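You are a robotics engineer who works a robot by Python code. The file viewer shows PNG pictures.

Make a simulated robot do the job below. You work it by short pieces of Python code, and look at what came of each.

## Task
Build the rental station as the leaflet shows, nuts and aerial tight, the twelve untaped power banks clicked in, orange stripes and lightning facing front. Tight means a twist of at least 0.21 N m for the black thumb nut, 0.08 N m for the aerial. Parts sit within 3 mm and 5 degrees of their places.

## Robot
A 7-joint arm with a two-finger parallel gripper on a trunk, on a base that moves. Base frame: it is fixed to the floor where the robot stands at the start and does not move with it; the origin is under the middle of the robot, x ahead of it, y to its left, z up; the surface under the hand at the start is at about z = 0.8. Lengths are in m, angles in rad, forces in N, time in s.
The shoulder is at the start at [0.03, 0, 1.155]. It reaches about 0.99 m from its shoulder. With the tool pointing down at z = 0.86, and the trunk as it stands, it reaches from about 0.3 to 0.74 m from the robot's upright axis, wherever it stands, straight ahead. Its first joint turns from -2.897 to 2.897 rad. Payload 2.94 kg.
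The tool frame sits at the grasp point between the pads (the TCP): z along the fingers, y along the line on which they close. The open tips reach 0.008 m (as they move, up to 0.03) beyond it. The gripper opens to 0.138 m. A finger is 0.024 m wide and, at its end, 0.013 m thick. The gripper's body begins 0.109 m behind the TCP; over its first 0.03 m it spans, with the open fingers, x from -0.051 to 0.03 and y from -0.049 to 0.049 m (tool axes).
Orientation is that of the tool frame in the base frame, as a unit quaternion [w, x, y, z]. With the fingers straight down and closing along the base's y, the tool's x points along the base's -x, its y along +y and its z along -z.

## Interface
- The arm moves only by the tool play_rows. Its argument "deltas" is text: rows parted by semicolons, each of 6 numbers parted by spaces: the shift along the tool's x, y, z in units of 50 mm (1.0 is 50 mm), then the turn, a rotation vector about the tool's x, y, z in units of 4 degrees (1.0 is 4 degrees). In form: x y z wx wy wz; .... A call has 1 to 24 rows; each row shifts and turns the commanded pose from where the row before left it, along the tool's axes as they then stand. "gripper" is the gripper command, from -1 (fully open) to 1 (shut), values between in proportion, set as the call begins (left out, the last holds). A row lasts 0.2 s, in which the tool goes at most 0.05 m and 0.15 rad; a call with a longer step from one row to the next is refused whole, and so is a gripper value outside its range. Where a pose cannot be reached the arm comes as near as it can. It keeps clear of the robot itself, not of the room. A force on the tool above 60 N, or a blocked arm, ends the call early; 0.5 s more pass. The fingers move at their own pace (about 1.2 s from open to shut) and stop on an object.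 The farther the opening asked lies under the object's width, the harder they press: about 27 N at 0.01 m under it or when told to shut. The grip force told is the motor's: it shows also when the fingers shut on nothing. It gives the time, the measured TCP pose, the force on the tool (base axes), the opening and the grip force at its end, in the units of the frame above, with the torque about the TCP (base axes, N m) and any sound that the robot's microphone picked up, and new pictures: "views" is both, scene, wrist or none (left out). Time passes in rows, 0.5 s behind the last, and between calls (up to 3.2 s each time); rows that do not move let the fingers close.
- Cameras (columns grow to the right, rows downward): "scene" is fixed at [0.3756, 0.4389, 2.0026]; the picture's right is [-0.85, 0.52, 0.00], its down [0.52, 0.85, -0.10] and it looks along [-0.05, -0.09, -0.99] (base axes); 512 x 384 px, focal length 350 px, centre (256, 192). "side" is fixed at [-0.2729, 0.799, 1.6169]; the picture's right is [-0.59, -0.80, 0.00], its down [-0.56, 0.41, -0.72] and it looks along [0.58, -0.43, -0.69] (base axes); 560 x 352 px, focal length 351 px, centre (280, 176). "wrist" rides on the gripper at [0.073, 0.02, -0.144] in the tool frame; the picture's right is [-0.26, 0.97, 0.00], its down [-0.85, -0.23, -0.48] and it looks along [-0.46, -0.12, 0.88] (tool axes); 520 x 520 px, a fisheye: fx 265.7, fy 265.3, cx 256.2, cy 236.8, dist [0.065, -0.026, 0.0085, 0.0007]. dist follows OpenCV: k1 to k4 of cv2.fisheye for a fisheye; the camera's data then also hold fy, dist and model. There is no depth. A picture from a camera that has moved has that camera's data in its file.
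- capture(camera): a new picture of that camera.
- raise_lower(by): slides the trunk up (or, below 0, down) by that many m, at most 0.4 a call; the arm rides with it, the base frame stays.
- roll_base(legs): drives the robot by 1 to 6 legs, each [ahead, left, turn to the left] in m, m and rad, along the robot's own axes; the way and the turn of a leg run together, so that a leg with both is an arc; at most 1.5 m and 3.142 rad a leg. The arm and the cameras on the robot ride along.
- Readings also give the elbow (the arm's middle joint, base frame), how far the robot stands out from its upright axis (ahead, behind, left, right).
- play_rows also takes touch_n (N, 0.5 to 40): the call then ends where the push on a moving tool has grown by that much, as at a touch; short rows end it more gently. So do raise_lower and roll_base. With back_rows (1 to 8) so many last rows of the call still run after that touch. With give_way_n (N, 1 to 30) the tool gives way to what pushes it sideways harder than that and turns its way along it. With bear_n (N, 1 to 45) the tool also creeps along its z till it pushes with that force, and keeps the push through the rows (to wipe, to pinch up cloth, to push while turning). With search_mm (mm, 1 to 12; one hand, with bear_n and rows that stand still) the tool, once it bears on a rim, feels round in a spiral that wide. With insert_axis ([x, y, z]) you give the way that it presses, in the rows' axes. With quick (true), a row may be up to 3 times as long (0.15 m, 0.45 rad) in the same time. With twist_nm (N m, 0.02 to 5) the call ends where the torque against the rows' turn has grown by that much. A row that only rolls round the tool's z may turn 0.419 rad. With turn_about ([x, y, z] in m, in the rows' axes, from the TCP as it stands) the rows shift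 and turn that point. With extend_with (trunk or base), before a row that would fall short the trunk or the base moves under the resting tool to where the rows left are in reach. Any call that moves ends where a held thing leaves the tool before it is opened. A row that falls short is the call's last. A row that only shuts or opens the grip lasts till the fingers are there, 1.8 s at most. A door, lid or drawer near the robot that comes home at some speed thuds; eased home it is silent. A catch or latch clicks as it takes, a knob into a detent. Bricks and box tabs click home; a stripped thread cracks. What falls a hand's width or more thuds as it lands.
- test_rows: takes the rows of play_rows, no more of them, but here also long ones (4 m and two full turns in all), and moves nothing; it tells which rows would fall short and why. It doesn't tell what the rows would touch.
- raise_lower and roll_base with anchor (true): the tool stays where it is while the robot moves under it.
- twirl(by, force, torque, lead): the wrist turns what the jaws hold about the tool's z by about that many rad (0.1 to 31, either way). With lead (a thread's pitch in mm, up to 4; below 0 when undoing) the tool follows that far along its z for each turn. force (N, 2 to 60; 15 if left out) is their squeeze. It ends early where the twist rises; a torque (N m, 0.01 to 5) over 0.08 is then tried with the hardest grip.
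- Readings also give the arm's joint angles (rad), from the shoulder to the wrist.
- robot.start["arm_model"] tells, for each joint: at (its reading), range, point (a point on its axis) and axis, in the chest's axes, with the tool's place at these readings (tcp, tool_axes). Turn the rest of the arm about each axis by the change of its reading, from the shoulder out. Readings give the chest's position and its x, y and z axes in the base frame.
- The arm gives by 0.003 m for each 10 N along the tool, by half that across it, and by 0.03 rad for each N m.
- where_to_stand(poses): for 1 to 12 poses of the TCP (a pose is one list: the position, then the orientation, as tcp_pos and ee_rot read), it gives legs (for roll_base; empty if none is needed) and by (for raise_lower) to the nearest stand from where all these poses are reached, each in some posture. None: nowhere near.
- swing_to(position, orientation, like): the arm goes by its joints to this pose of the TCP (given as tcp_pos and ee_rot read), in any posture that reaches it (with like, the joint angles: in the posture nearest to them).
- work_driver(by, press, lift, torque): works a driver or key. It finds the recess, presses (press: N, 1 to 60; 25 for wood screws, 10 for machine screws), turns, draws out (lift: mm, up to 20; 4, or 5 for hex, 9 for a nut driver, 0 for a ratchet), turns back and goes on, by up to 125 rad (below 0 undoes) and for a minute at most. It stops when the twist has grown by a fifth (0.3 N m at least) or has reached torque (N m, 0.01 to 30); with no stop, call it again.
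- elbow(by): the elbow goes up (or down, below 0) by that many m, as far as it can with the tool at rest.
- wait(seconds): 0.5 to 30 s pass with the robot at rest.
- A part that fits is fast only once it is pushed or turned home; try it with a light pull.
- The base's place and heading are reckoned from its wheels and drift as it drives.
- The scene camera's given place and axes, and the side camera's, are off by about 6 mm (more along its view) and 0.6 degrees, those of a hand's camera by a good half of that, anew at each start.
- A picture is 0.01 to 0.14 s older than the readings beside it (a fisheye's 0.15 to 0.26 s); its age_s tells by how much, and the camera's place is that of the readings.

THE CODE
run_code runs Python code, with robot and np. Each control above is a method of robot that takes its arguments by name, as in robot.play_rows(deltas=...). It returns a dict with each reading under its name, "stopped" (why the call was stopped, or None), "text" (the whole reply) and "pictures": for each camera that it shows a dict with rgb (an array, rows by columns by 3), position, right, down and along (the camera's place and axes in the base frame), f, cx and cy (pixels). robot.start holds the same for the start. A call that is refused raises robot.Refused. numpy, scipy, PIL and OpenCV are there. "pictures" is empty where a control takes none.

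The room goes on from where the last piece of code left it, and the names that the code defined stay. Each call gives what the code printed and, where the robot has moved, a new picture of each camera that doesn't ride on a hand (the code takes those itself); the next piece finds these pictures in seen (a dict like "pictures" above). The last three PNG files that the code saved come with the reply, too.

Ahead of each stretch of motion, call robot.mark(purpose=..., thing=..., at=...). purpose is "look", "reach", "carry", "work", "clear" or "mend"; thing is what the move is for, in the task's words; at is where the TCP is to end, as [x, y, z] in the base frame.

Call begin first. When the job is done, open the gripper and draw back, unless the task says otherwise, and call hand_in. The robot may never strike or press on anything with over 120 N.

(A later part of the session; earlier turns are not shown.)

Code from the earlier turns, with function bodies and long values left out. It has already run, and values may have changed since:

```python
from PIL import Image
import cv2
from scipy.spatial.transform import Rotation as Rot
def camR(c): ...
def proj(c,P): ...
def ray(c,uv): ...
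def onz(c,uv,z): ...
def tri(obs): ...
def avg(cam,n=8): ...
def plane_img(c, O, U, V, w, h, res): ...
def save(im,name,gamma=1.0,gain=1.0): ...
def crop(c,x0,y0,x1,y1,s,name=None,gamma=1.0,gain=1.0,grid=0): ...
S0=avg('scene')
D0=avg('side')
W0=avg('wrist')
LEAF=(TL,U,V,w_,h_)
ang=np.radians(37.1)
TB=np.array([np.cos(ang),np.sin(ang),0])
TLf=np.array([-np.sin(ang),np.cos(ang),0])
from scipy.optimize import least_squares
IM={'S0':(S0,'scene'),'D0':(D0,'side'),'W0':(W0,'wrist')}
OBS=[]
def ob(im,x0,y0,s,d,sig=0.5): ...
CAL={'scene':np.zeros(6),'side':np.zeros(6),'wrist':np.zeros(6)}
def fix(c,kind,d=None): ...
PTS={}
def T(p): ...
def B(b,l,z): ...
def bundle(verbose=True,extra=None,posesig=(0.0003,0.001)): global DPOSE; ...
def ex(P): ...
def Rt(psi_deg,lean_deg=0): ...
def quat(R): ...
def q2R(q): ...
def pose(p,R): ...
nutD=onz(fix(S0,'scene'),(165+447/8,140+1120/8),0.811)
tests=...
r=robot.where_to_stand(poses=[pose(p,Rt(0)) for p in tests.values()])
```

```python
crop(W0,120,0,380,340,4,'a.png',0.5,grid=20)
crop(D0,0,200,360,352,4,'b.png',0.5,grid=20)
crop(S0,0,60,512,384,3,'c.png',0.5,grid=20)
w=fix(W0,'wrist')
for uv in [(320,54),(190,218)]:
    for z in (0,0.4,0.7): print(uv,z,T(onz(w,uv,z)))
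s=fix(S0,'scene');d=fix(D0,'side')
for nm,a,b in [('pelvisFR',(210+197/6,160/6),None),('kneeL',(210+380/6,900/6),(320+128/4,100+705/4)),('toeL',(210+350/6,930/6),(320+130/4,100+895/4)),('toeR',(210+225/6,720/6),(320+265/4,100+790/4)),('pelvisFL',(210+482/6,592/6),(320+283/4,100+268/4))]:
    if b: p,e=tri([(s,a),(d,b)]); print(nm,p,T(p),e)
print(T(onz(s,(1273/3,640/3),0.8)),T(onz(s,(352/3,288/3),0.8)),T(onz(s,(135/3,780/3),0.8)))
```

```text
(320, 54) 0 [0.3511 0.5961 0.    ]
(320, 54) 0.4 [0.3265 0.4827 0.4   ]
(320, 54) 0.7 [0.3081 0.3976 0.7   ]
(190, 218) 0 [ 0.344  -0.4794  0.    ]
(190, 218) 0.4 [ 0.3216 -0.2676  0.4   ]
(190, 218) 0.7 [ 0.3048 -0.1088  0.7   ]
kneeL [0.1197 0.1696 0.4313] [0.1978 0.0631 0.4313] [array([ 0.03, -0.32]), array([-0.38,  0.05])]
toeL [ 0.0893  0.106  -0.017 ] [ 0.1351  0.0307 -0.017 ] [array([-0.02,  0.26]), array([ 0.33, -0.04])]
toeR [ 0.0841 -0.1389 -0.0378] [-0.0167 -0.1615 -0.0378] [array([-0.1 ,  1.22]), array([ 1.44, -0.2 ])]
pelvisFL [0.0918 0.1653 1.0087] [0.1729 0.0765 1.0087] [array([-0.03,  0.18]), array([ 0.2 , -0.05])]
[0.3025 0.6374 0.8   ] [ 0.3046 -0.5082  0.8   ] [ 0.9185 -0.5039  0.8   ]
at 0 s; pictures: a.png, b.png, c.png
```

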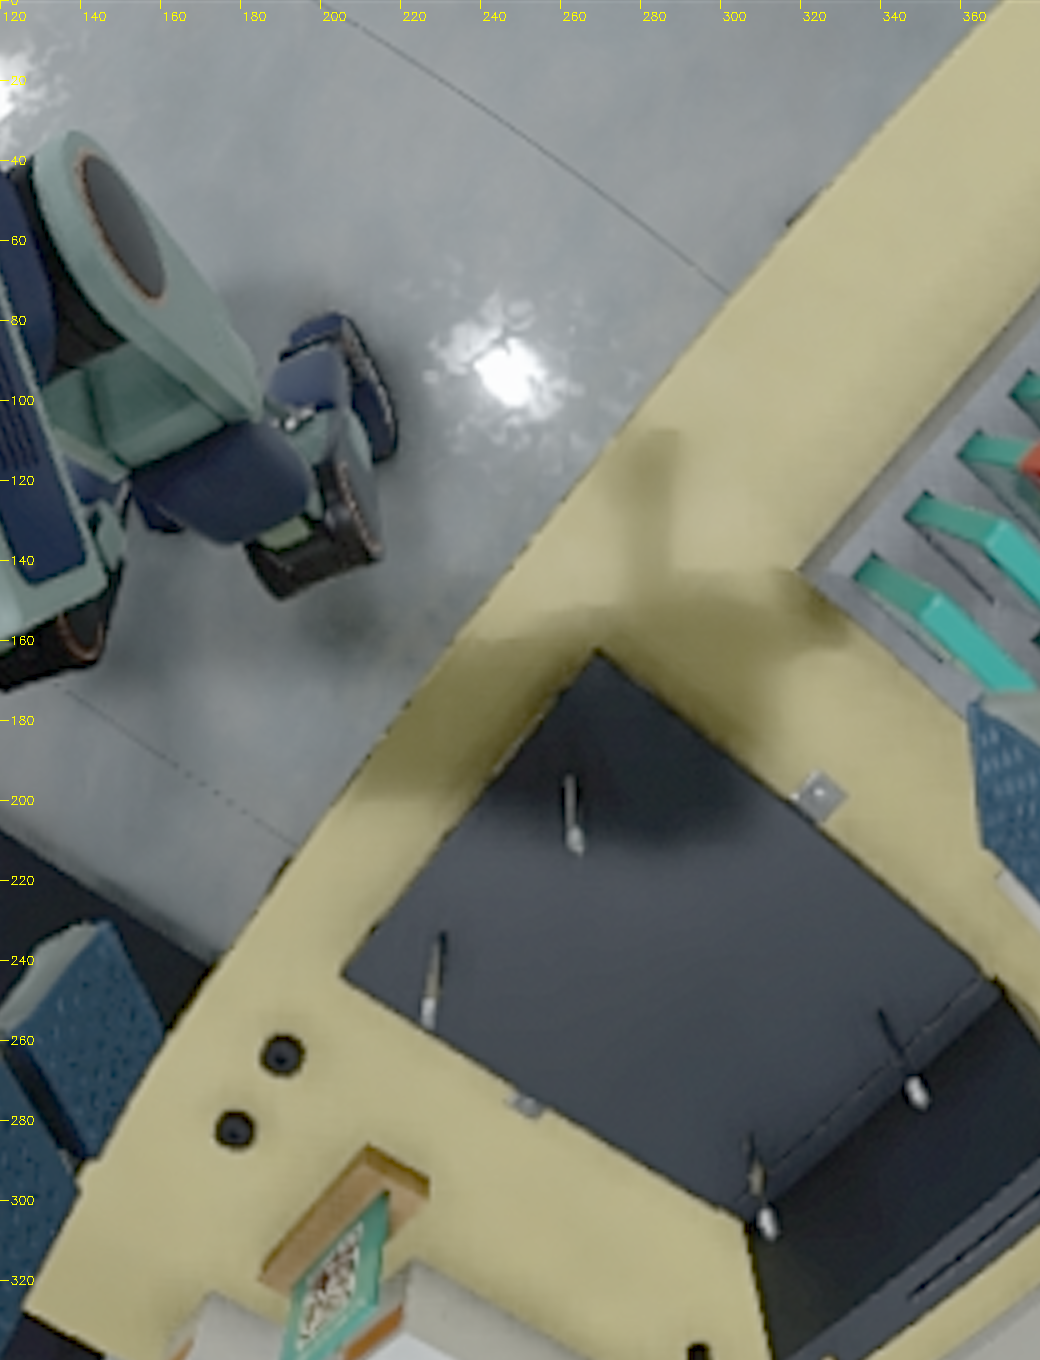

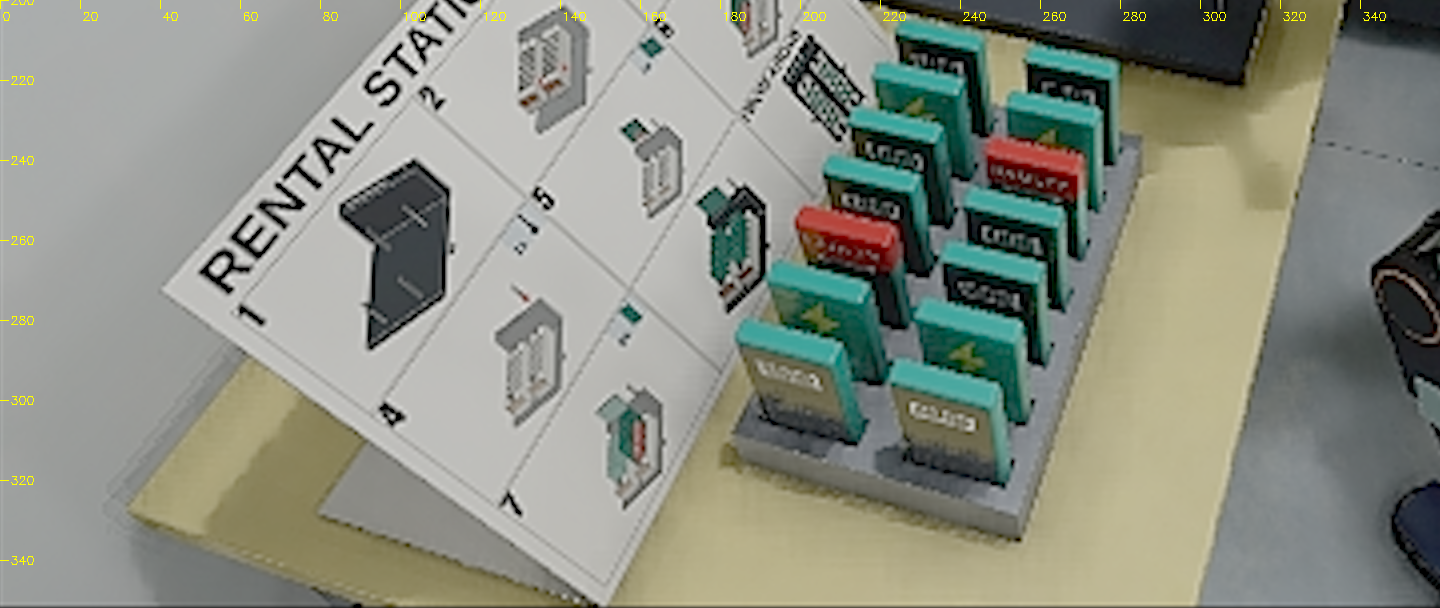

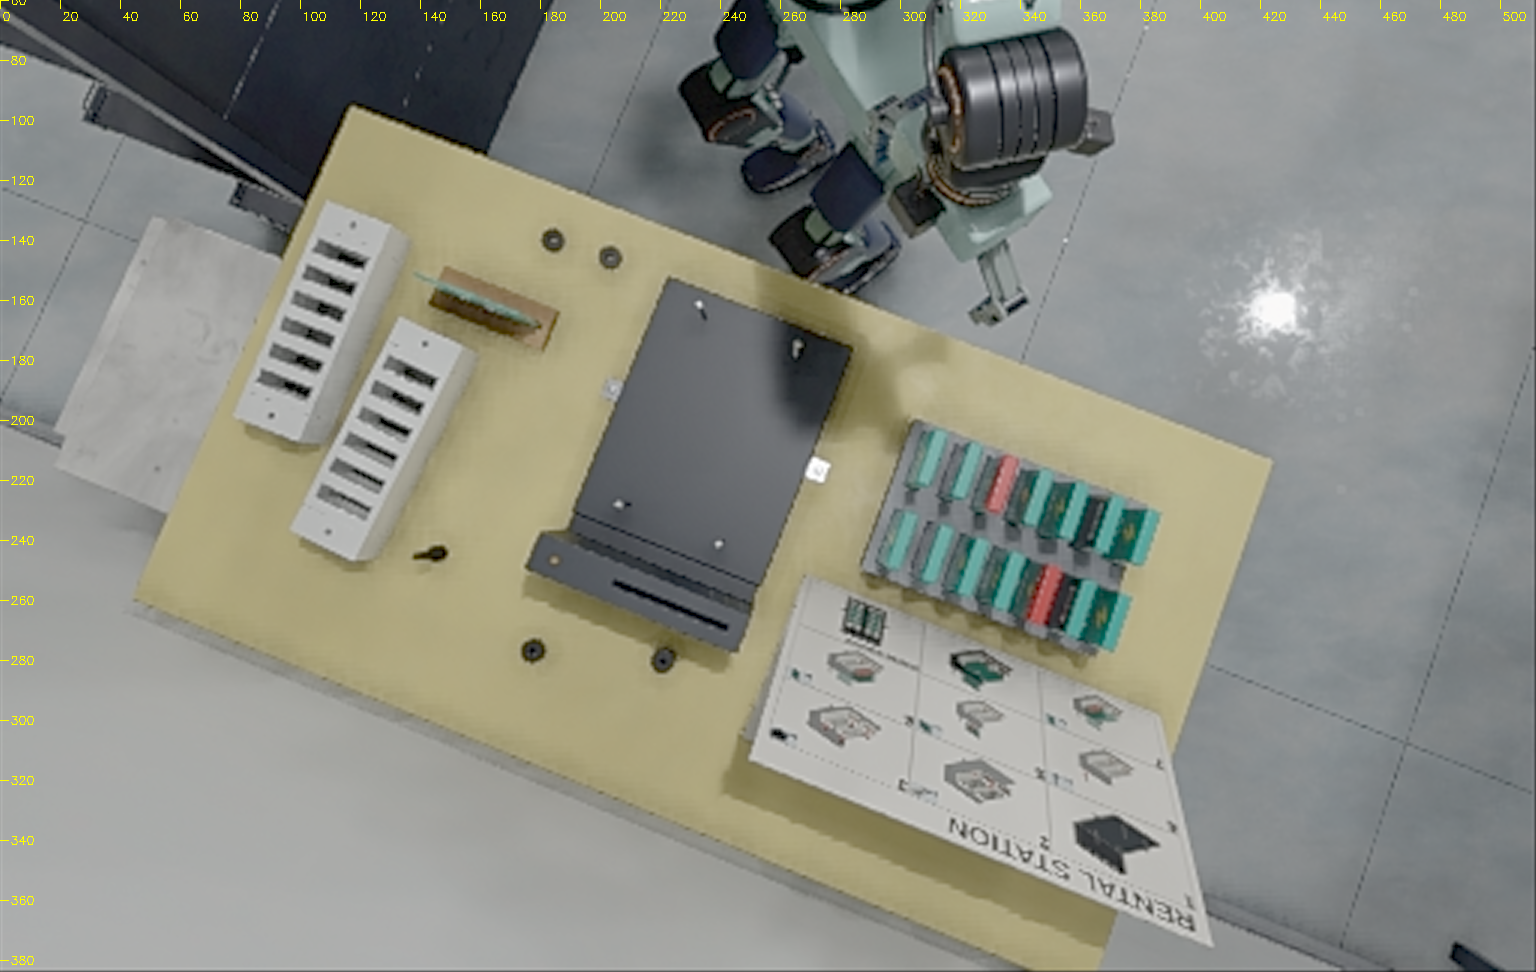

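```python
from scipy.spatial.transform import Slerp
ST={'r':robot.start}
def cur():
    r=ST['r']; return np.array(r['tcp_pos'],float),q2R(r['ee_rot'])
def rows_from(p,R,poses):
    out=[]
    for p2,R2 in poses:
        d=R.T@(np.asarray(p2)-p)/0.05; w=np.degrees(Rot.from_matrix(R.T@R2).as_rotvec())/4
        out.append(np.concatenate([d,w])); p,R=np.asarray(p2),R2
    return out
def txt(rows): return '; '.join(' '.join('%.5f'%v for v in r) for r in rows)
AM=robot.start['arm_model']
def fk(q,chest=None,full=False):
    Rr=np.eye(3); t=np.zeros(3); pts=[]
    for i in range(7):
        a=np.array(AM['axis'][i]); a=a/np.linalg.norm(a); pt=np.array(AM['point'][i])
        pts.append(Rr@pt+t)
        Ri=Rot.from_rotvec(a*(q[i]-AM['at'][i])).as_matrix()
        t=t+Rr@(pt-Ri@pt); Rr=Rr@Ri
    p=Rr@np.array(AM['tcp'])+t; R=Rr@np.array(AM['tool_axes']).T
    return (p,R,pts) if full else (p,R)
p0,R0=cur()
def Rb(psi): return Rt(psi-np.degrees(ang))
for nm,rel,psi in [('fL',(0.29,0.066,0.91),0),('fR',(0.29,-0.045,0.91),0),('nutB',(0.26,-0.174,0.83),0),('slot1hi',(0.325,-0.045,1.06),0),('nutC',(0.704,-0.084,0.83),0),('nutChi',(0.704,-0.084,1.0),0),('nutD',(0.661,0.054,0.83),0),('sign',(0.588,0.046,1.09),90),('sign',(0.588,0.046,1.09),-90),('bank',(0.45,0.5,0.9),90),('bank',(0.45,0.5,0.9),-90),('modB',(0.453,-0.438,0.87),0)]:
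    r=robot.test_rows(deltas=txt(rows_from(p0,R0,[(np.array([0.4,0.0,1.1]),Rb(psi)),(np.array(rel),Rb(psi))])))
    print(nm,psi,r['text'])
```

```text
fL 0 every row is in reach
fR 0 every row is in reach
nutB 0 every row is in reach
slot1hi 0 every row is in reach
nutC 0 every row is in reach
nutChi 0 every row is in reach
nutD 0 every row is in reach
sign 90 every row is in reach
sign -90 every row is in reach
bank 90 every row is in reach
bank -90 every row is in reach
modB 0 every row is in reach
at 0 s; pictures: scene, side
```

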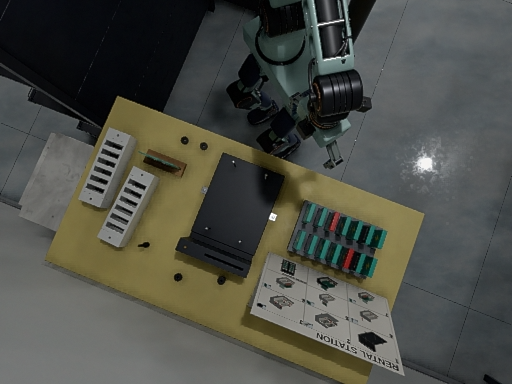

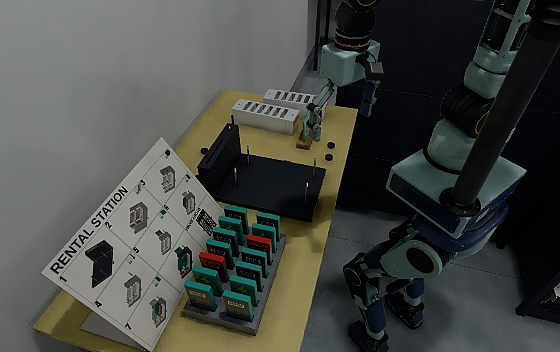

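```python
tgt=B(0.10,0.02,0)[:2]; th=ang-0.003
c_,s_=np.cos(-th/2-0.003),np.sin(-th/2-0.003)
v=np.array([[c_,-s_],[s_,c_]])@(tgt-np.array([0.0013,-0.0009]))/(np.sin(th/2)/(th/2))
print(v)
robot.mark(purpose='reach',thing='stand at the table, for the slot modules',at=[float(x) for x in B(0.253,0.338,1.182)])
r=robot.roll_base(legs=[[float(v[0]),float(v[1]),float(th)]]); ST['r']=r
print(r['text'])
```

```text
[0.0891 0.0528]
time_s: 2.8
tcp_pos: [0.0009, 0.424, 1.1814]
ee_rot: [0.001, -0.309, 0.951, -0.002]
wrist_force: [0.5, 0.2, 0.2]
wrist_torque: [0.01, -0.06, -0.03]
finger_gap: 0.138
gripper_force: 0.0
joint angles: [-1.44, -0.108, -0.216, 1.951, -0.026, 1.297, 1.23]
elbow: [0.0982, 0.0942, 1.5165]
trunk travel left (down, up): [-0.375, 0.079]
robot x, y, heading: [0.0676, 0.0779, 0.63]
stands out: [0.283, 0.283, 0.412, 0.283]
chest position: [0.0651, 0.0756, 1.156]
chest axes: [[0.8077, 0.5896, 0.0002], [-0.5896, 0.8077, -0.0002], [-0.0003, 0.0, 1.0]]
at 3 s; pictures: scene, side
```

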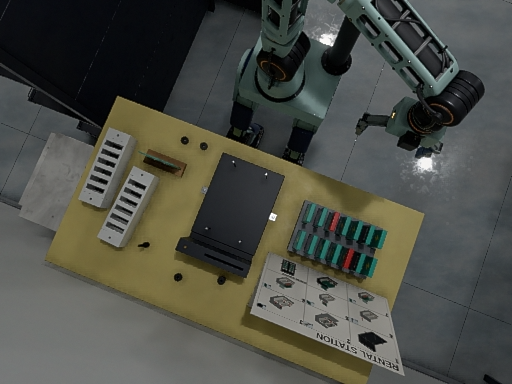

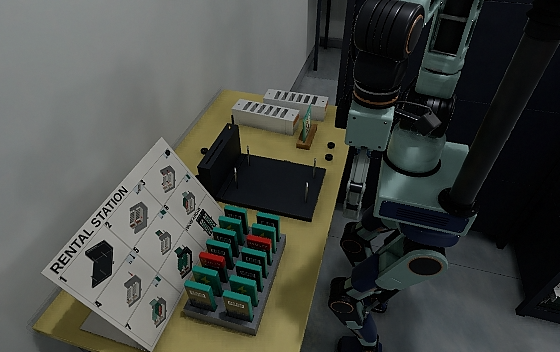

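```python
W1=avg('wrist',4); S1=avg('scene',4); D1=avg('side',4)
print({a:b for a,b in W1.items() if a!='rgb'})
crop(W1,0,0,520,520,2.5,'a.png',0.7,grid=20)
w=fix(W1,'wrist')
save(plane_img(w,*LEAF,0.0003),'b.png',0.8)
```

```text
{'position': array([-0.0689,  0.3972,  1.3266]), 'right': array([-0.3578,  0.9338, -0.0022]), 'down': array([0.8206, 0.3155, 0.4765]), 'along': array([ 0.4457,  0.1687, -0.8792]), 'f': 265.7, 'cx': 256.2, 'cy': 236.8, 'fy': 265.3, 'dist': array([ 0.065 , -0.026 ,  0.0085,  0.0007]), 'model': 'fisheye', 'age_s': 0.231}
at 3 s; pictures: a.png, b.png
```

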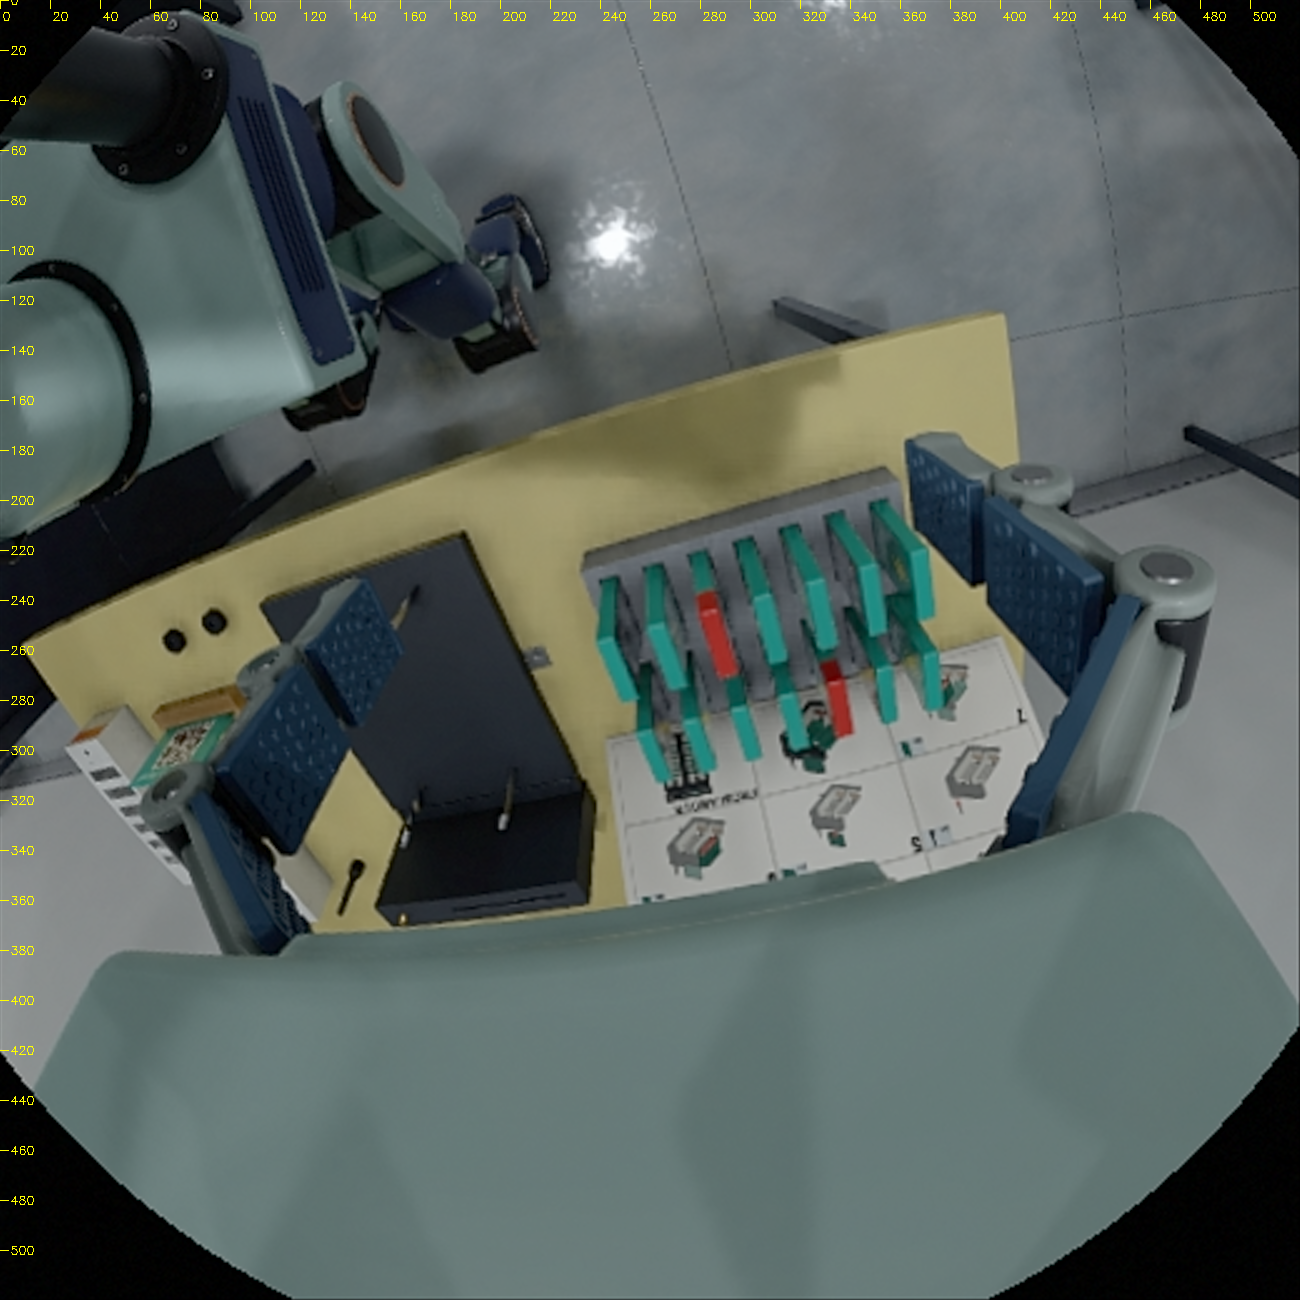

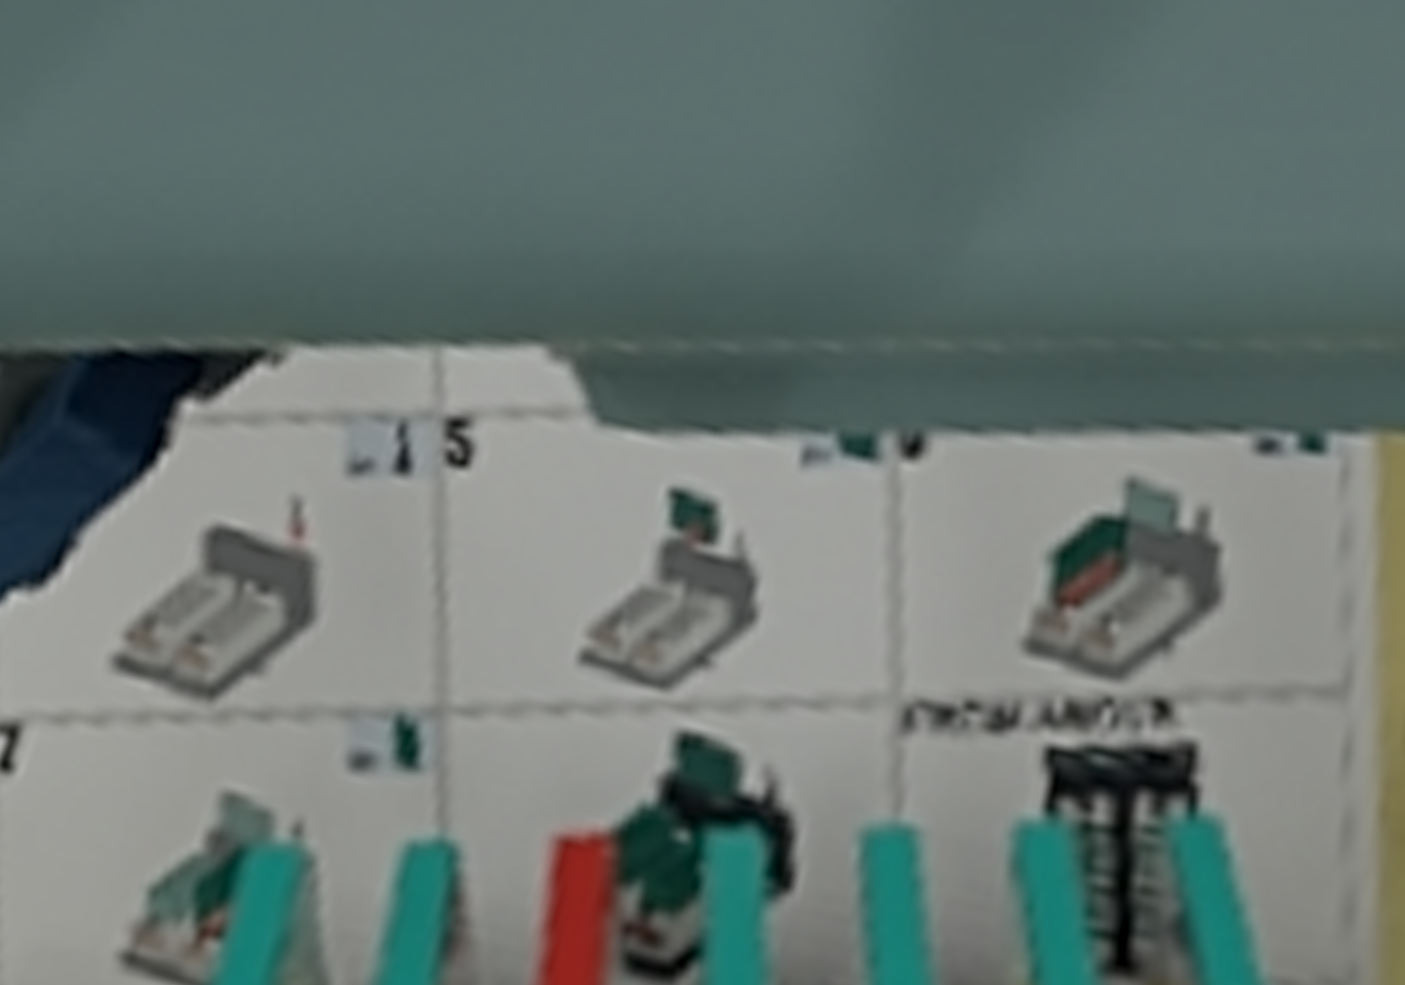

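```python
LOG=[]
def path_pts(pts,rad=0.04):
    pts=[np.asarray(p,float) for p in pts]; out=[pts[0]]
    for i in range(1,len(pts)-1):
        a,b,c=pts[i-1],pts[i],pts[i+1]
        ri=rad[i-1] if hasattr(rad,'__len__') else rad
        la,lc=np.linalg.norm(b-a),np.linalg.norm(c-b)
        r1=min(ri,la*(1.0 if i==1 else 0.5)); r2=min(ri,lc*(1.0 if i==len(pts)-2 else 0.5))
        s=b+(a-b)/max(la,1e-9)*r1; e=b+(c-b)/max(lc,1e-9)*r2
        for t in np.linspace(0,1,15): out.append((1-t)**2*s+2*t*(1-t)*b+t*t*e)
    out.append(pts[-1]); return np.array(out)
def plan(p,R,wps,R2,step=0.045,rstep=0.13,rad=0.04,rot=(0,1),rv=None,nmin=2,ease=(True,True)):
    P=path_pts([p]+list(wps),rad); s=np.concatenate([[0],np.cumsum(np.linalg.norm(np.diff(P,axis=0),axis=1))]); L=max(s[-1],1e-9)
    if rv is None: rv=Rot.from_matrix(R.T@R2).as_rotvec()
    A=np.linalg.norm(rv)
    u=np.linspace(0,1,801); f=np.clip((u-rot[0])/(rot[1]-rot[0]),0,1); 
    if rot!=(0,1): f=0.5*f+0.5*(f*f*(3-2*f))
    cost=np.concatenate([[0],np.cumsum(np.maximum(np.diff(u)*L/step,np.diff(f)*A/rstep))]); C=max(cost[-1],1e-9)
    n=max(nmin,int(np.ceil(C)))
    while True:
        w=np.ones(n)
        if ease[0]: w[0]=0.4; w[min(1,n-1)]=min(w[min(1,n-1)],0.8)
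        if ease[1]: w[-1]=min(w[-1],0.3); w[max(n-2,0)]=min(w[max(n-2,0)],0.7)
        if w.sum()>=C: break
        n+=1
    cs=np.cumsum(w)/w.sum()*C; uu=np.interp(cs,cost,u); uu[-1]=1; ff=np.interp(uu,u,f); ff[-1]=1
    poses=[(np.array([np.interp(a*L,s,P[:,k]) for k in range(3)]),R@Rot.from_rotvec(rv*b).as_matrix()) for a,b in zip(uu,ff)]
    return poses
CMD=[None]
def report(r,tgt=None):
    p=np.array(r['tcp_pos']); R=q2R(r['ee_rot'])
    e=np.degrees(Rot.from_matrix(Rt(0).T@R).as_rotvec())
    s='t=%.1f T=%s psi=%.2f tilt=%s F=%s M=%s gap=%.4f gf=%.1f q7=%.2f stop=%s'%(r['time_s'],T(p),psi_of(R),np.round(np.degrees(T(R[:,2])[:2]),2),np.round(T(np.array(r['wrist_force'])),1),np.round(T(np.array(r['wrist_torque'])),2),r['finger_gap'],r['gripper_force'],r['joint angles'][6],r['stopped'])
    if tgt is not None: s+='\n   err mm %s deg %s'%(np.round(T(p-tgt[0])*1000,2),np.round(np.degrees(T(Rot.from_matrix(R@tgt[1].T).as_rotvec())),2))
    known=('time_s','tcp_pos','ee_rot','wrist_force','wrist_torque','finger_gap','gripper_force','joint angles','elbow','trunk travel','robot x','stands out','chest')
    oth=[l for l in r['text'].split('\n') if not l.startswith(known)]
    print(s+('\n   '+' | '.join(oth) if oth else ''))
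def psi_of(R):
    y=R[:,1]; return (np.degrees(np.arctan2(-y[0],y[1])-ang)+180)%360-180
def play(poses,start=None,quiet=False,**kw):
    p,R=start if start is not None else cur()
    rows=rows_from(p,R,poses)
    n=len(rows); k=int(np.ceil(n/24)); 
    for idx in np.array_split(np.arange(n),k):
        r=robot.play_rows(deltas=txt([rows[i] for i in idx]),**kw); ST['r']=r; LOG.append(r)
        CMD[0]=poses[idx[-1]]
        if r['stopped']: break
    if not quiet: report(r,CMD[0])
    return r
def gcmd(gap): return float(np.clip(1-2*gap/0.138,-1,1))
def mark(purpose,thing,at): robot.mark(purpose=purpose,thing=thing,at=[float(x) for x in at])
def snap(name,n=3):
    c=avg('wrist',n); IM[name]=(c,'wrist'); c['tcp']=cur(); c['gap']=ST['r']['finger_gap']; return c
W1['tcp']=cur(); W1['gap']=0.138
p,R=cur()
t1=B(0.53,0.02,1.04)
mark('reach','first slot module',B(0.645,-0.30,0.87))
poses=plan(p,R,[B(0.40,0.20,1.12),t1],Rt(0),rad=0.15)
print(len(poses))
r=play(poses)
W2=snap('W2')
crop(W2,0,0,520,400,2.5,'a.png',0.7,grid=20)
```

```text
12
t=5.6 T=[0.5319 0.022  1.0395] psi=0.46 tilt=[0.14 0.07] F=[-0.3 -0.   0.9] M=[-0.01  0.01  0.05] gap=0.1380 gf=0.0 q7=-0.25 stop=None
   err mm [ 1.85  2.04 -0.5 ] deg [ 0.07 -0.15  0.46]
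   joints allow a turn about the tool's z of: [4.014, -2.967]
at 6 s; pictures: scene, side, a.png
```

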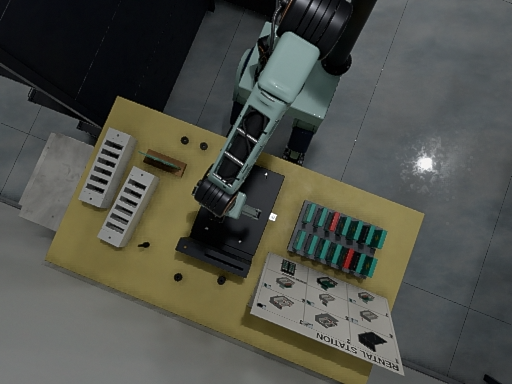

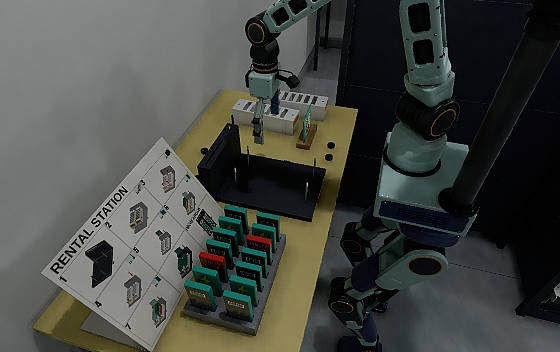

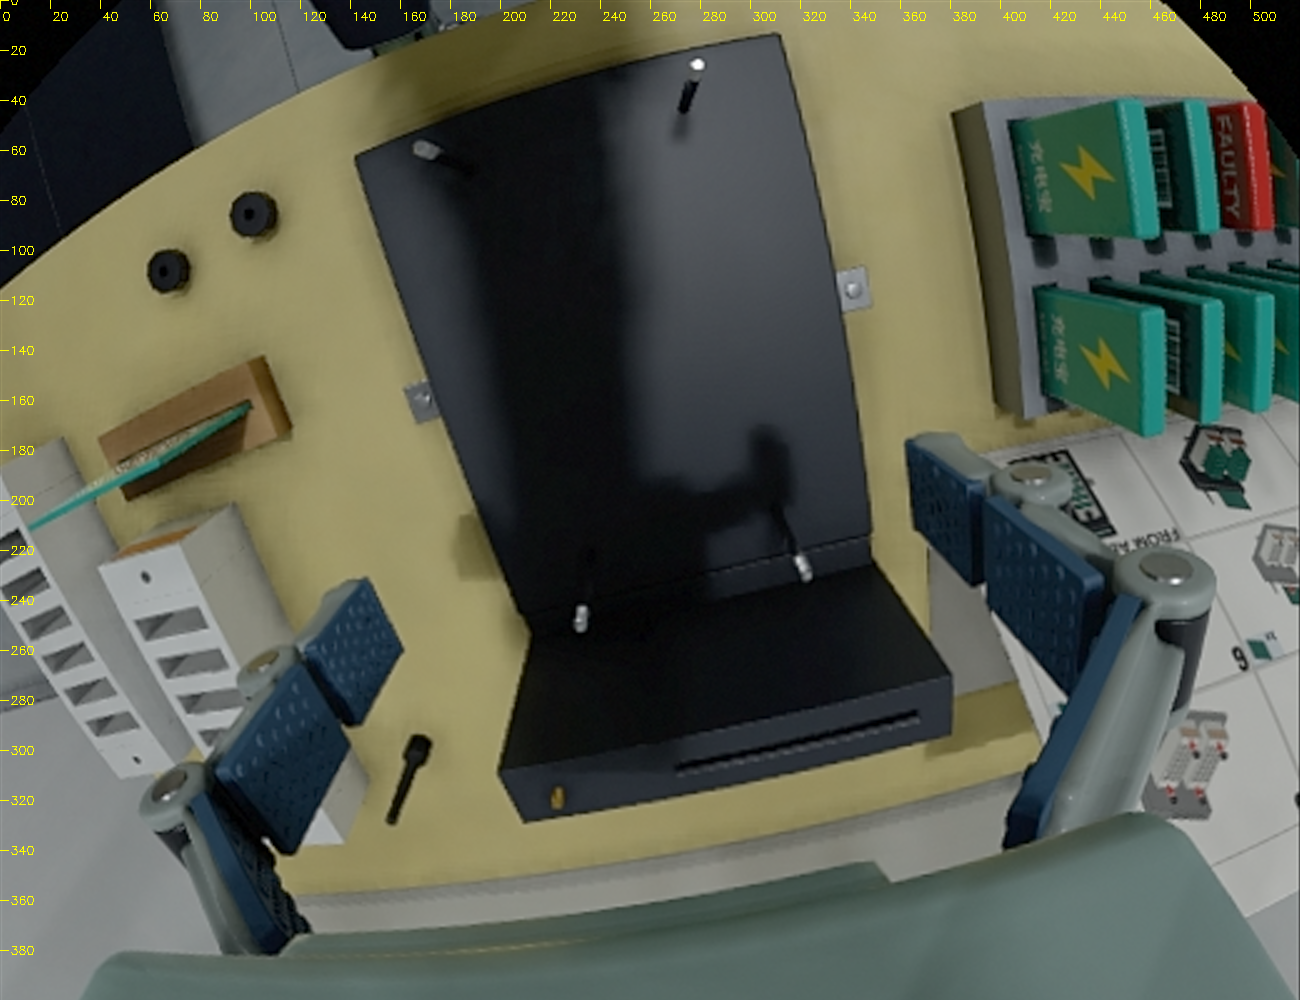

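```python
def patches(c,items,name,half=10,s=12,gamma=0.6,cols=5,gain=1.0):
    tiles=[]
    for k,uv in items.items():
        x0=int(round(uv[0]))-half; y0=int(round(uv[1]))-half
        o=crop(c,x0,y0,x0+2*half,y0+2*half,s,gamma=gamma,gain=gain).copy()
        for x in range(x0,x0+2*half):
            L=8 if x%5==0 else 3
            cv2.line(o,((x-x0)*s,0),((x-x0)*s,L),(255,255,0),1)
            if x%5==0: cv2.putText(o,str(x),((x-x0)*s-10,20),0,0.35,(255,255,0),1)
        for y in range(y0,y0+2*half):
            L=8 if y%5==0 else 3
            cv2.line(o,(0,(y-y0)*s),(L,(y-y0)*s),(255,255,0),1)
            if y%5==0: cv2.putText(o,str(y),(10,(y-y0)*s+4),0,0.35,(255,255,0),1)
        cx,cy=int(round((uv[0]-x0)*s)),int(round((uv[1]-y0)*s))
        cv2.drawMarker(o,(cx,cy),(255,0,255),cv2.MARKER_CROSS,9,1)
        cv2.putText(o,'%s %.1f,%.1f'%(k,uv[0],uv[1]),(30,2*half*s-6),0,0.45,(0,255,255),1)
        tiles.append(np.pad(o,((0,2),(0,2),(0,0)),constant_values=255))
    while len(tiles)%cols: tiles.append(np.zeros_like(tiles[0]))
    Image.fromarray(np.vstack([np.hstack(tiles[i:i+cols]) for i in range(0,len(tiles),cols)])).save(name)
it={k:np.array(v)/2.5 for k,v in dict(sFL=(698,64),sFR=(421,148),sBL=(806,575),sBR=(580,626),bFL=(779,34),bFR=(356,156),wFR=(499,771),wBR=(523,823),wBL=(952,735),wFL=(951,674),slotR=(676,769),slotL=(918,716),brass=(558,803),tabL=(853,290),nutA=(165,271),nutB=(250,214),mAf=(146,577),mBb=(137,760),aertop=(391,822),signTR=(29,527),mA_fl=(183,544),mA_fr=(100,565),mB_br=(120,779),aerbase=(420,745),signTL=(160,460)).items()}
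patches(W2,it,'a.png')
```

```text
at 6 s; pictures: a.png
```

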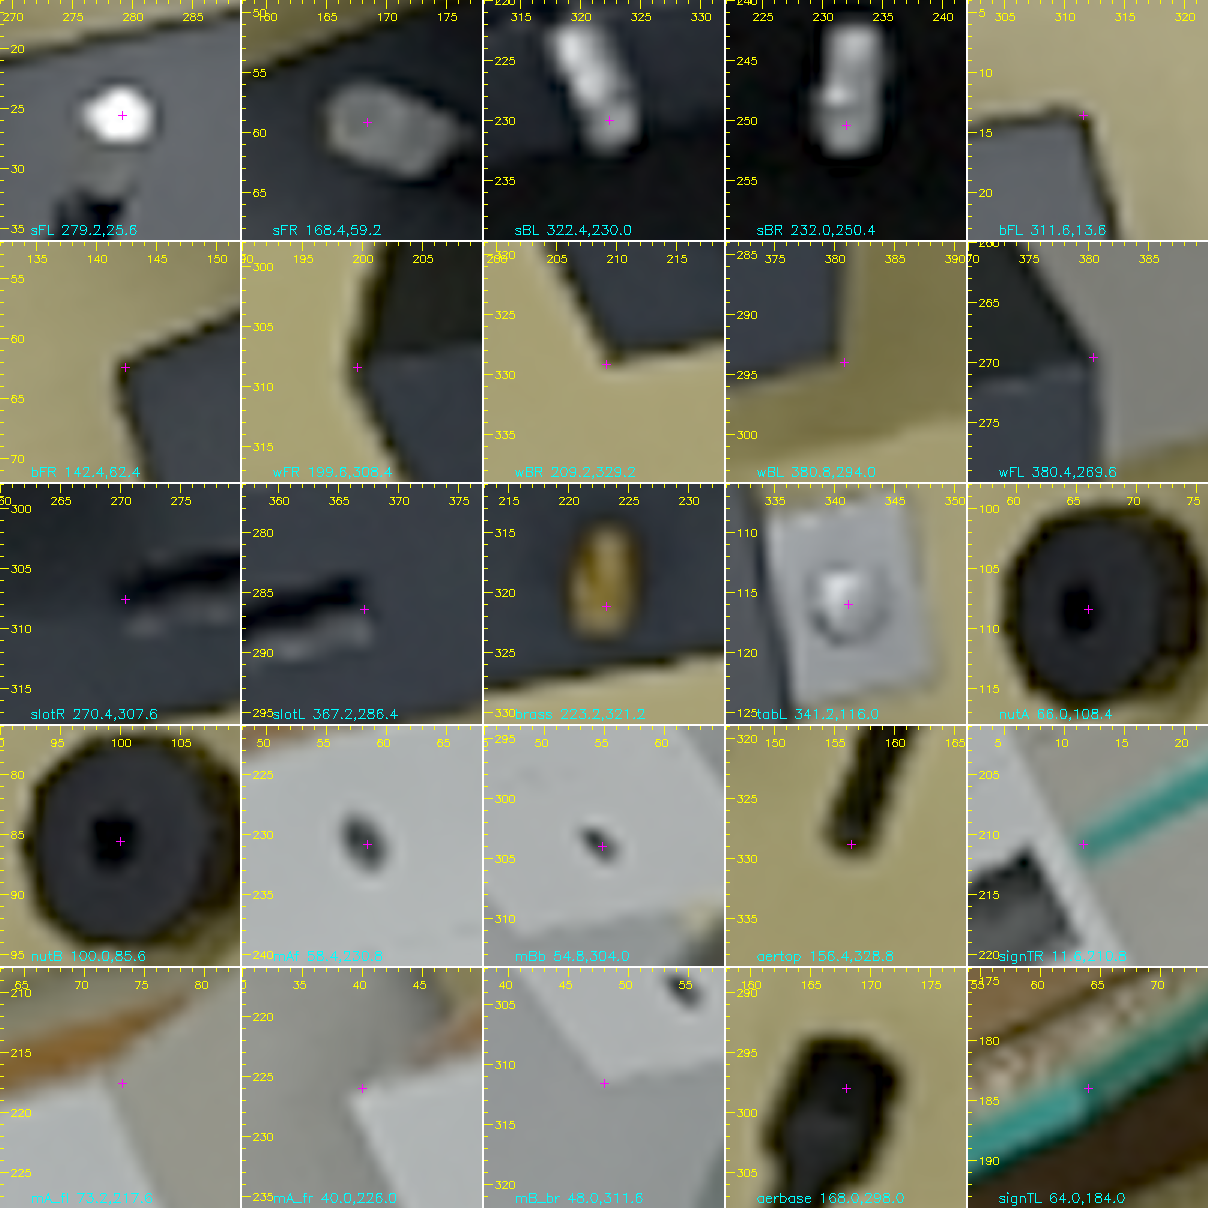

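```python
def ob1(im,d,sig=0.35):
    global OBS
    OBS=[o for o in OBS if not (o[0]==im and o[1] in d)]
    for k,uv in d.items(): OBS.append((im,k,np.array(uv,float),sig))
ob1('W2',dict(sFL=(279.0,25.5),sFR=(168.0,59.0),sBL=(322.5,230.4),sBR=(231.9,250.3),bFL=(311.8,13.0),bFR=(141.8,62.2),wFR=(199.0,308.3),wBR=(209.2,329.2),wBL=(380.6,293.7),wFL=(380.6,270.0),slotR=(270.0,308.0),slotL=(367.3,286.4),brass=(222.7,321.7),tabL=(341.1,116.2),nutA=(65.1,108.4),nutB=(99.6,85.6),mAf=(58.0,230.7),mBb=(54.7,303.9),aertop=(156.6,328.2),signTR=(11.3,211.4),mA_fl=(71.8,218.2),mA_fr=(38.8,226.6),mB_br=(48.0,311.3)))
PSIG={'W0':(0.006,0.012)}
def bundle(verbose=True,extra=None,posesig=(0.0003,0.001)):
    cnt={}
    for _,k,_,_ in OBS: cnt[k]=cnt.get(k,0)+1
    names=sorted(k for k in cnt if cnt[k]>=2)
    obs=[o for o in OBS if o[1] in names]
    wim=[i for i in IM if IM[i][1]=='wrist' and any(o[0]==i for o in obs)]
    P0=np.array([PTS[n] if n in PTS else tri([(fix(*IM[i]),uv) for i,k,uv,_ in obs if k==n])[0] for n in names])
    kinds=['scene','side','wrist']
    sg={'scene':[.02,.02,.01]+[.015]*3,'side':[.02,.02,.015]+[.015]*3,'wrist':[.003,.003,.005]+[.005]*3}
    byim={}
    for i,k,uv,s in obs: byim.setdefault(i,[]).append((names.index(k),uv,s))
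    byim={i:(np.array([a[0] for a in v]),np.array([a[1] for a in v]),np.array([a[2] for a in v])) for i,v in byim.items()}
    nw=len(wim); ps=np.array([[PSIG.get(i,posesig)[0]]*3+[PSIG.get(i,posesig)[1]]*3 for i in wim])
    def res(x):
        r=[]; P=x[18+6*nw:].reshape(-1,3)
        for i,(idx,uv,s) in byim.items():
            c,kind=IM[i]; j=kinds.index(kind); d=x[6*j:6*j+6]
            if kind=='wrist': d=d+x[18+6*wim.index(i):24+6*wim.index(i)]
            r.append(((proj(fix(c,kind,d),P[idx])-uv)/s[:,None]).ravel())
        for j,kd in enumerate(kinds): r.append(x[6*j:6*j+6]/np.array(sg[kd]))
        r.append((x[18:18+6*nw].reshape(-1,6)/ps).ravel())
        if extra: r.append(np.array(extra(dict(zip(names,P)))))
        return np.concatenate(r)
    x0=np.concatenate([CAL[k] for k in kinds]+[np.array([DPOSE.get(i,np.zeros(6)) for i in wim]).ravel(),P0.ravel()])
    s=least_squares(res,x0,loss='soft_l1',f_scale=2.0,x_scale=0.001,max_nfev=30)
    for j,kd in enumerate(kinds): CAL[kd]=s.x[6*j:6*j+6]
    P=s.x[18+6*nw:].reshape(-1,3)
    for n,p in zip(names,P): PTS[n]=p
    cov=np.linalg.inv(s.jac.T@s.jac); sd=np.sqrt(np.diag(cov))
    DPOSE.update({i:s.x[18+6*k:24+6*k] for k,i in enumerate(wim)})
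    if verbose:
        print('wrist',CAL['wrist']*1000,sd[12:18]*1000,'cost',s.cost,len(s.fun)-len(s.x))
        for i in wim: print(' ',i,np.round(DPOSE[i]*1000,2))
        for m,n in enumerate(names):
            e=[(i,np.round(proj(cam(i),PTS[n])-uv,1).tolist()) for i,k,uv,_ in obs if k==n]
            if verbose==True or n in verbose: print(n,T(PTS[n]),np.round(sd[18+6*nw+3*m:18+6*nw+3*m+3]*1000,1),[x for x in e if max(abs(x[1][0]),abs(x[1][1]))>0.7])
def cam(i): return fix(IM[i][0],IM[i][1],CAL[IM[i][1]]+DPOSE.get(i,0))
IM['W1']=(W1,'wrist')
bundle(extra=ex)
c=cam('W1')
it={k:proj(c,PTS[k]) for k in ['sBL','sBR','bFL','bFR','wFR','wBL','wFL','slotR','slotL','brass','tabL','nutA','nutB','mBf','aertop','signTR','mB_fr']}
patches(W1,it,'a.png',cols=6)
```

```text
wrist [ 0.4976  0.3581  1.3253 -3.0532  0.2828  0.411 ] [2.8892 2.86   4.7069 3.6706 3.5397 4.179 ] cost 20.01636018712132 140
  W0 [-0.65  3.6   0.1  -1.38 -3.78 -0.04]
  W2 [ 0.01 -0.01  0.   -0.11  0.04  0.02]
aertop [ 0.746  -0.2127  0.884 ] [6.1 3.7 6.6] []
bFL [0.3587 0.1405 0.8199] [3.6 3.3 6.8] []
bFR [ 0.3583 -0.0867  0.8199] [3.7 3.9 6.8] []
brass [ 0.6868 -0.0623  0.9508] [4.8 3.3 5.9] []
mA_bl [ 0.775  -0.2756  0.8717] [6.6 4.1 6.6] []
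mA_br [ 0.7688 -0.3523  0.8717] [7.  4.5 6.6] []
mA_fl [ 0.5216 -0.2567  0.8717] [4.8 4.2 6.6] []
mA_fr [ 0.5144 -0.3341  0.8717] [5.2 4.7 6.6] []
mAb [ 0.7575 -0.3129  0.8717] [6.7 4.3 6.6] []
mAf [ 0.5324 -0.2973  0.8717] [5.  4.4 6.6] []
mB_bl [ 0.6791 -0.3802  0.8717] [6.5 4.7 6.6] []
mB_br [ 0.681  -0.4596  0.8718] [7.1 5.1 6.6] []
mB_fl [ 0.4256 -0.385   0.8718] [5.1 5.5 6.6] []
mB_fr [ 0.4245 -0.4621  0.8717] [5.6 6.1 6.6] []
mBb [ 0.6657 -0.4215  0.8718] [6.7 4.9 6.6] []
mBf [ 0.4394 -0.4248  0.8718] [5.4 5.8 6.6] []
nutA [ 0.3659 -0.2296  0.8152] [4.1 4.7 7. ] []
nutB [ 0.3611 -0.1596  0.8152] [3.8 4.3 7. ] []
nutC [ 0.8034 -0.0696  0.8152] [5.8 3.9 7. ] []
sBL [0.6142 0.0812 0.9095] [3.8 3.3 6.1] []
sBR [ 0.6132 -0.0296  0.9095] [4.2 3.2 6.1] []
sFL [0.3898 0.082  0.9096] [3.4 3.1 6.1] []
sFR [ 0.3902 -0.0287  0.9095] [3.5 3.4 6.1] []
signTR [ 0.4695 -0.3219  0.9155] [4.9 4.9 6.3] []
slotL [0.6874 0.1223 0.942 ] [3.9 3.7 5.9] []
slotR [ 0.6868 -0.0011  0.9419] [4.4 3.3 5.9] []
tabL [0.5028 0.1532 0.8023] [3.5 3.4 7.3] []
wBL [0.7058 0.14   0.942 ] [4.  3.8 5.9] []
wBR [ 0.7057 -0.0889  0.942 ] [4.9 3.4 5.9] []
wFL [0.6667 0.1398 0.9419] [3.8 3.6 5.8] []
wFR [ 0.6663 -0.0876  0.9418] [4.7 3.3 5.9] []
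at 6 s; pictures: a.png
```

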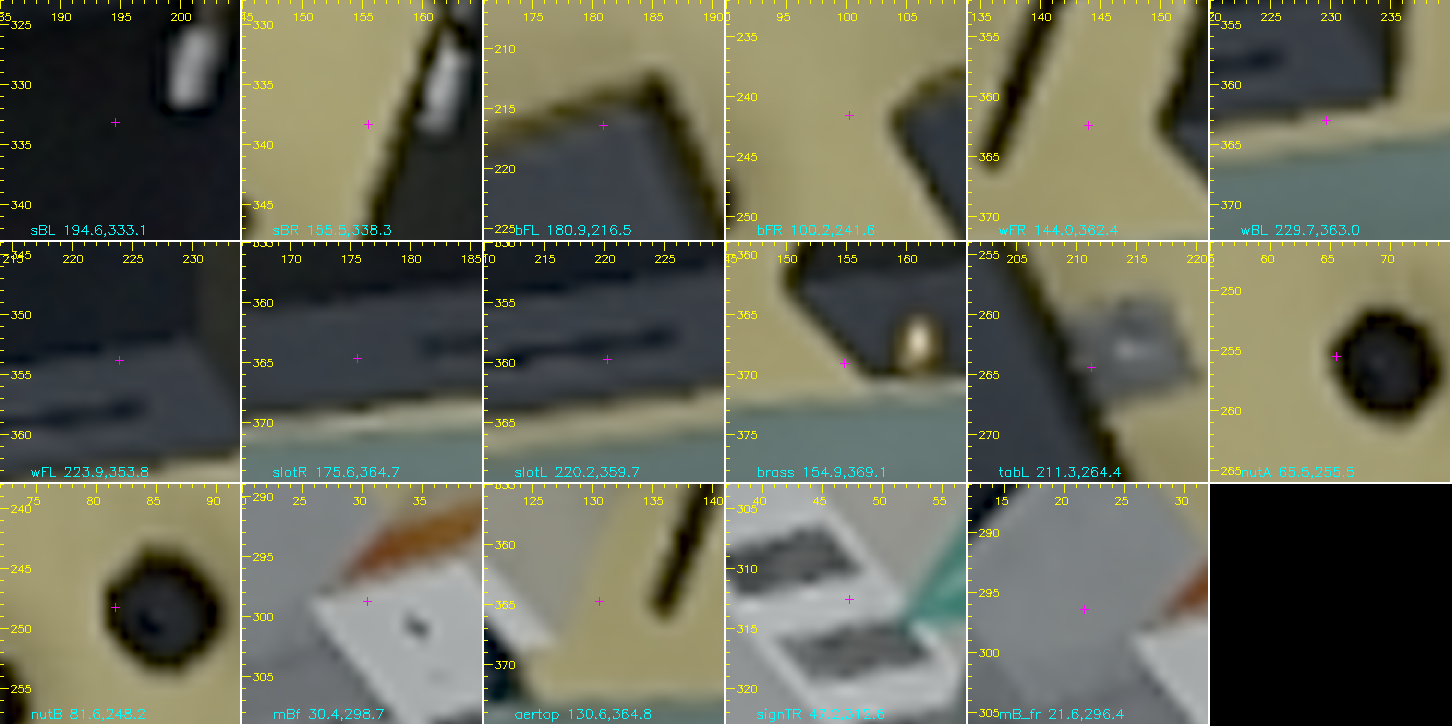

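```python
ob1('W1',dict(sBL=(200.6,331.0),sBR=(161.2,337.8),bFL=(185.2,214.3),bFR=(103.8,241.8),wFR=(150.0,362.7),wBL=(235.6,361.5),wFL=(229.8,351.8),slotR=(180.7,363.8),slotL=(226.0,357.8),brass=(161.0,369.0),tabL=(214.8,263.0),nutA=(69.0,256.4),nutB=(84.9,249.3),mBf=(34.6,301.0),aertop=(135.9,365.4),signTR=(52.0,314.6),mB_fr=(26.0,298.6)),0.45)
bundle(extra=ex)
```

```text
wrist [ -0.415   -0.3101   3.1185 -12.7588  -9.2106  12.7572] [2.8333 2.8401 4.6972 2.7691 2.8668 4.2298] cost 67.85697784483062 174
  W0 [ 1.91 -0.21 -1.22  0.29  3.   -1.96]
  W2 [ 0.13 -0.07  0.14  0.58  1.51 -2.84]
  W1 [-0.14  0.07 -0.13 -0.97 -2.26 10.29]
aertop [ 0.7492 -0.2215  0.8817] [4.3 3.4 5. ] []
bFL [0.3614 0.1405 0.8119] [3.4 3.3 4.6] [('W1', [0.0, 0.8])]
bFR [ 0.3584 -0.0901  0.8123] [3.5 3.5 4.7] []
brass [ 0.6914 -0.0687  0.9473] [3.7 3.2 4.8] []
mA_bl [ 0.778  -0.2855  0.8691] [4.4 3.7 4.9] []
mA_br [ 0.7708 -0.3631  0.8692] [4.6 3.8 4.9] []
mA_fl [ 0.5211 -0.2622  0.8691] [3.8 3.4 4.9] []
mA_fr [ 0.513  -0.3405  0.8691] [4.  3.6 4.9] []
mAb [ 0.7597 -0.323   0.8692] [4.4 3.8 4.9] []
mAf [ 0.5316 -0.3036  0.8691] [3.9 3.5 4.9] []
mB_bl [ 0.6796 -0.39    0.8692] [4.5 3.9 4.9] []
mB_br [ 0.6805 -0.4714  0.8693] [4.7 3.9 4.9] []
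mB_fl [ 0.423  -0.3908  0.8692] [4.2 3.9 4.9] []
mB_fr [ 0.4217 -0.4682  0.8691] [4.4 4.  4.9] []
mBb [ 0.6654 -0.4323  0.8693] [4.5 3.8 4.9] []
mBf [ 0.4372 -0.4311  0.8692] [4.3 3.9 4.9] []
nutA [ 0.3647 -0.2336  0.8102] [3.7 3.6 4.8] []
nutB [ 0.3608 -0.1628  0.8103] [3.6 3.5 4.8] []
nutC [ 0.8099 -0.0778  0.8102] [4.2 3.6 4.8] []
sBL [0.6196 0.0778 0.9036] [3.4 3.2 4.6] [('W1', [-0.3, 0.8])]
sBR [ 0.6177 -0.035   0.9038] [3.5 3.2 4.6] []
sFL [0.3919 0.0812 0.9038] [3.4 3.2 4.6] []
sFR [ 0.3908 -0.0309  0.9038] [3.4 3.3 4.6] []
signTR [ 0.4676 -0.3263  0.9137] [4.  3.7 4.9] []
slotL [0.6936 0.1187 0.9379] [3.4 3.2 4.6] []
slotR [ 0.6919 -0.0067  0.938 ] [3.5 3.2 4.6] []
tabL [0.5075 0.151  0.7963] [3.5 3.3 4.8] [('W1', [0.8, 0.2])]
wBL [0.7127 0.1364 0.938 ] [3.5 3.2 4.6] []
wBR [ 0.7106 -0.0963  0.9381] [3.6 3.2 4.6] []
wFL [0.6728 0.1366 0.9377] [3.4 3.2 4.6] []
wFR [ 0.6706 -0.0943  0.9379] [3.6 3.2 4.6] []
at 6 s; pictures: none, as the robot has not moved
```

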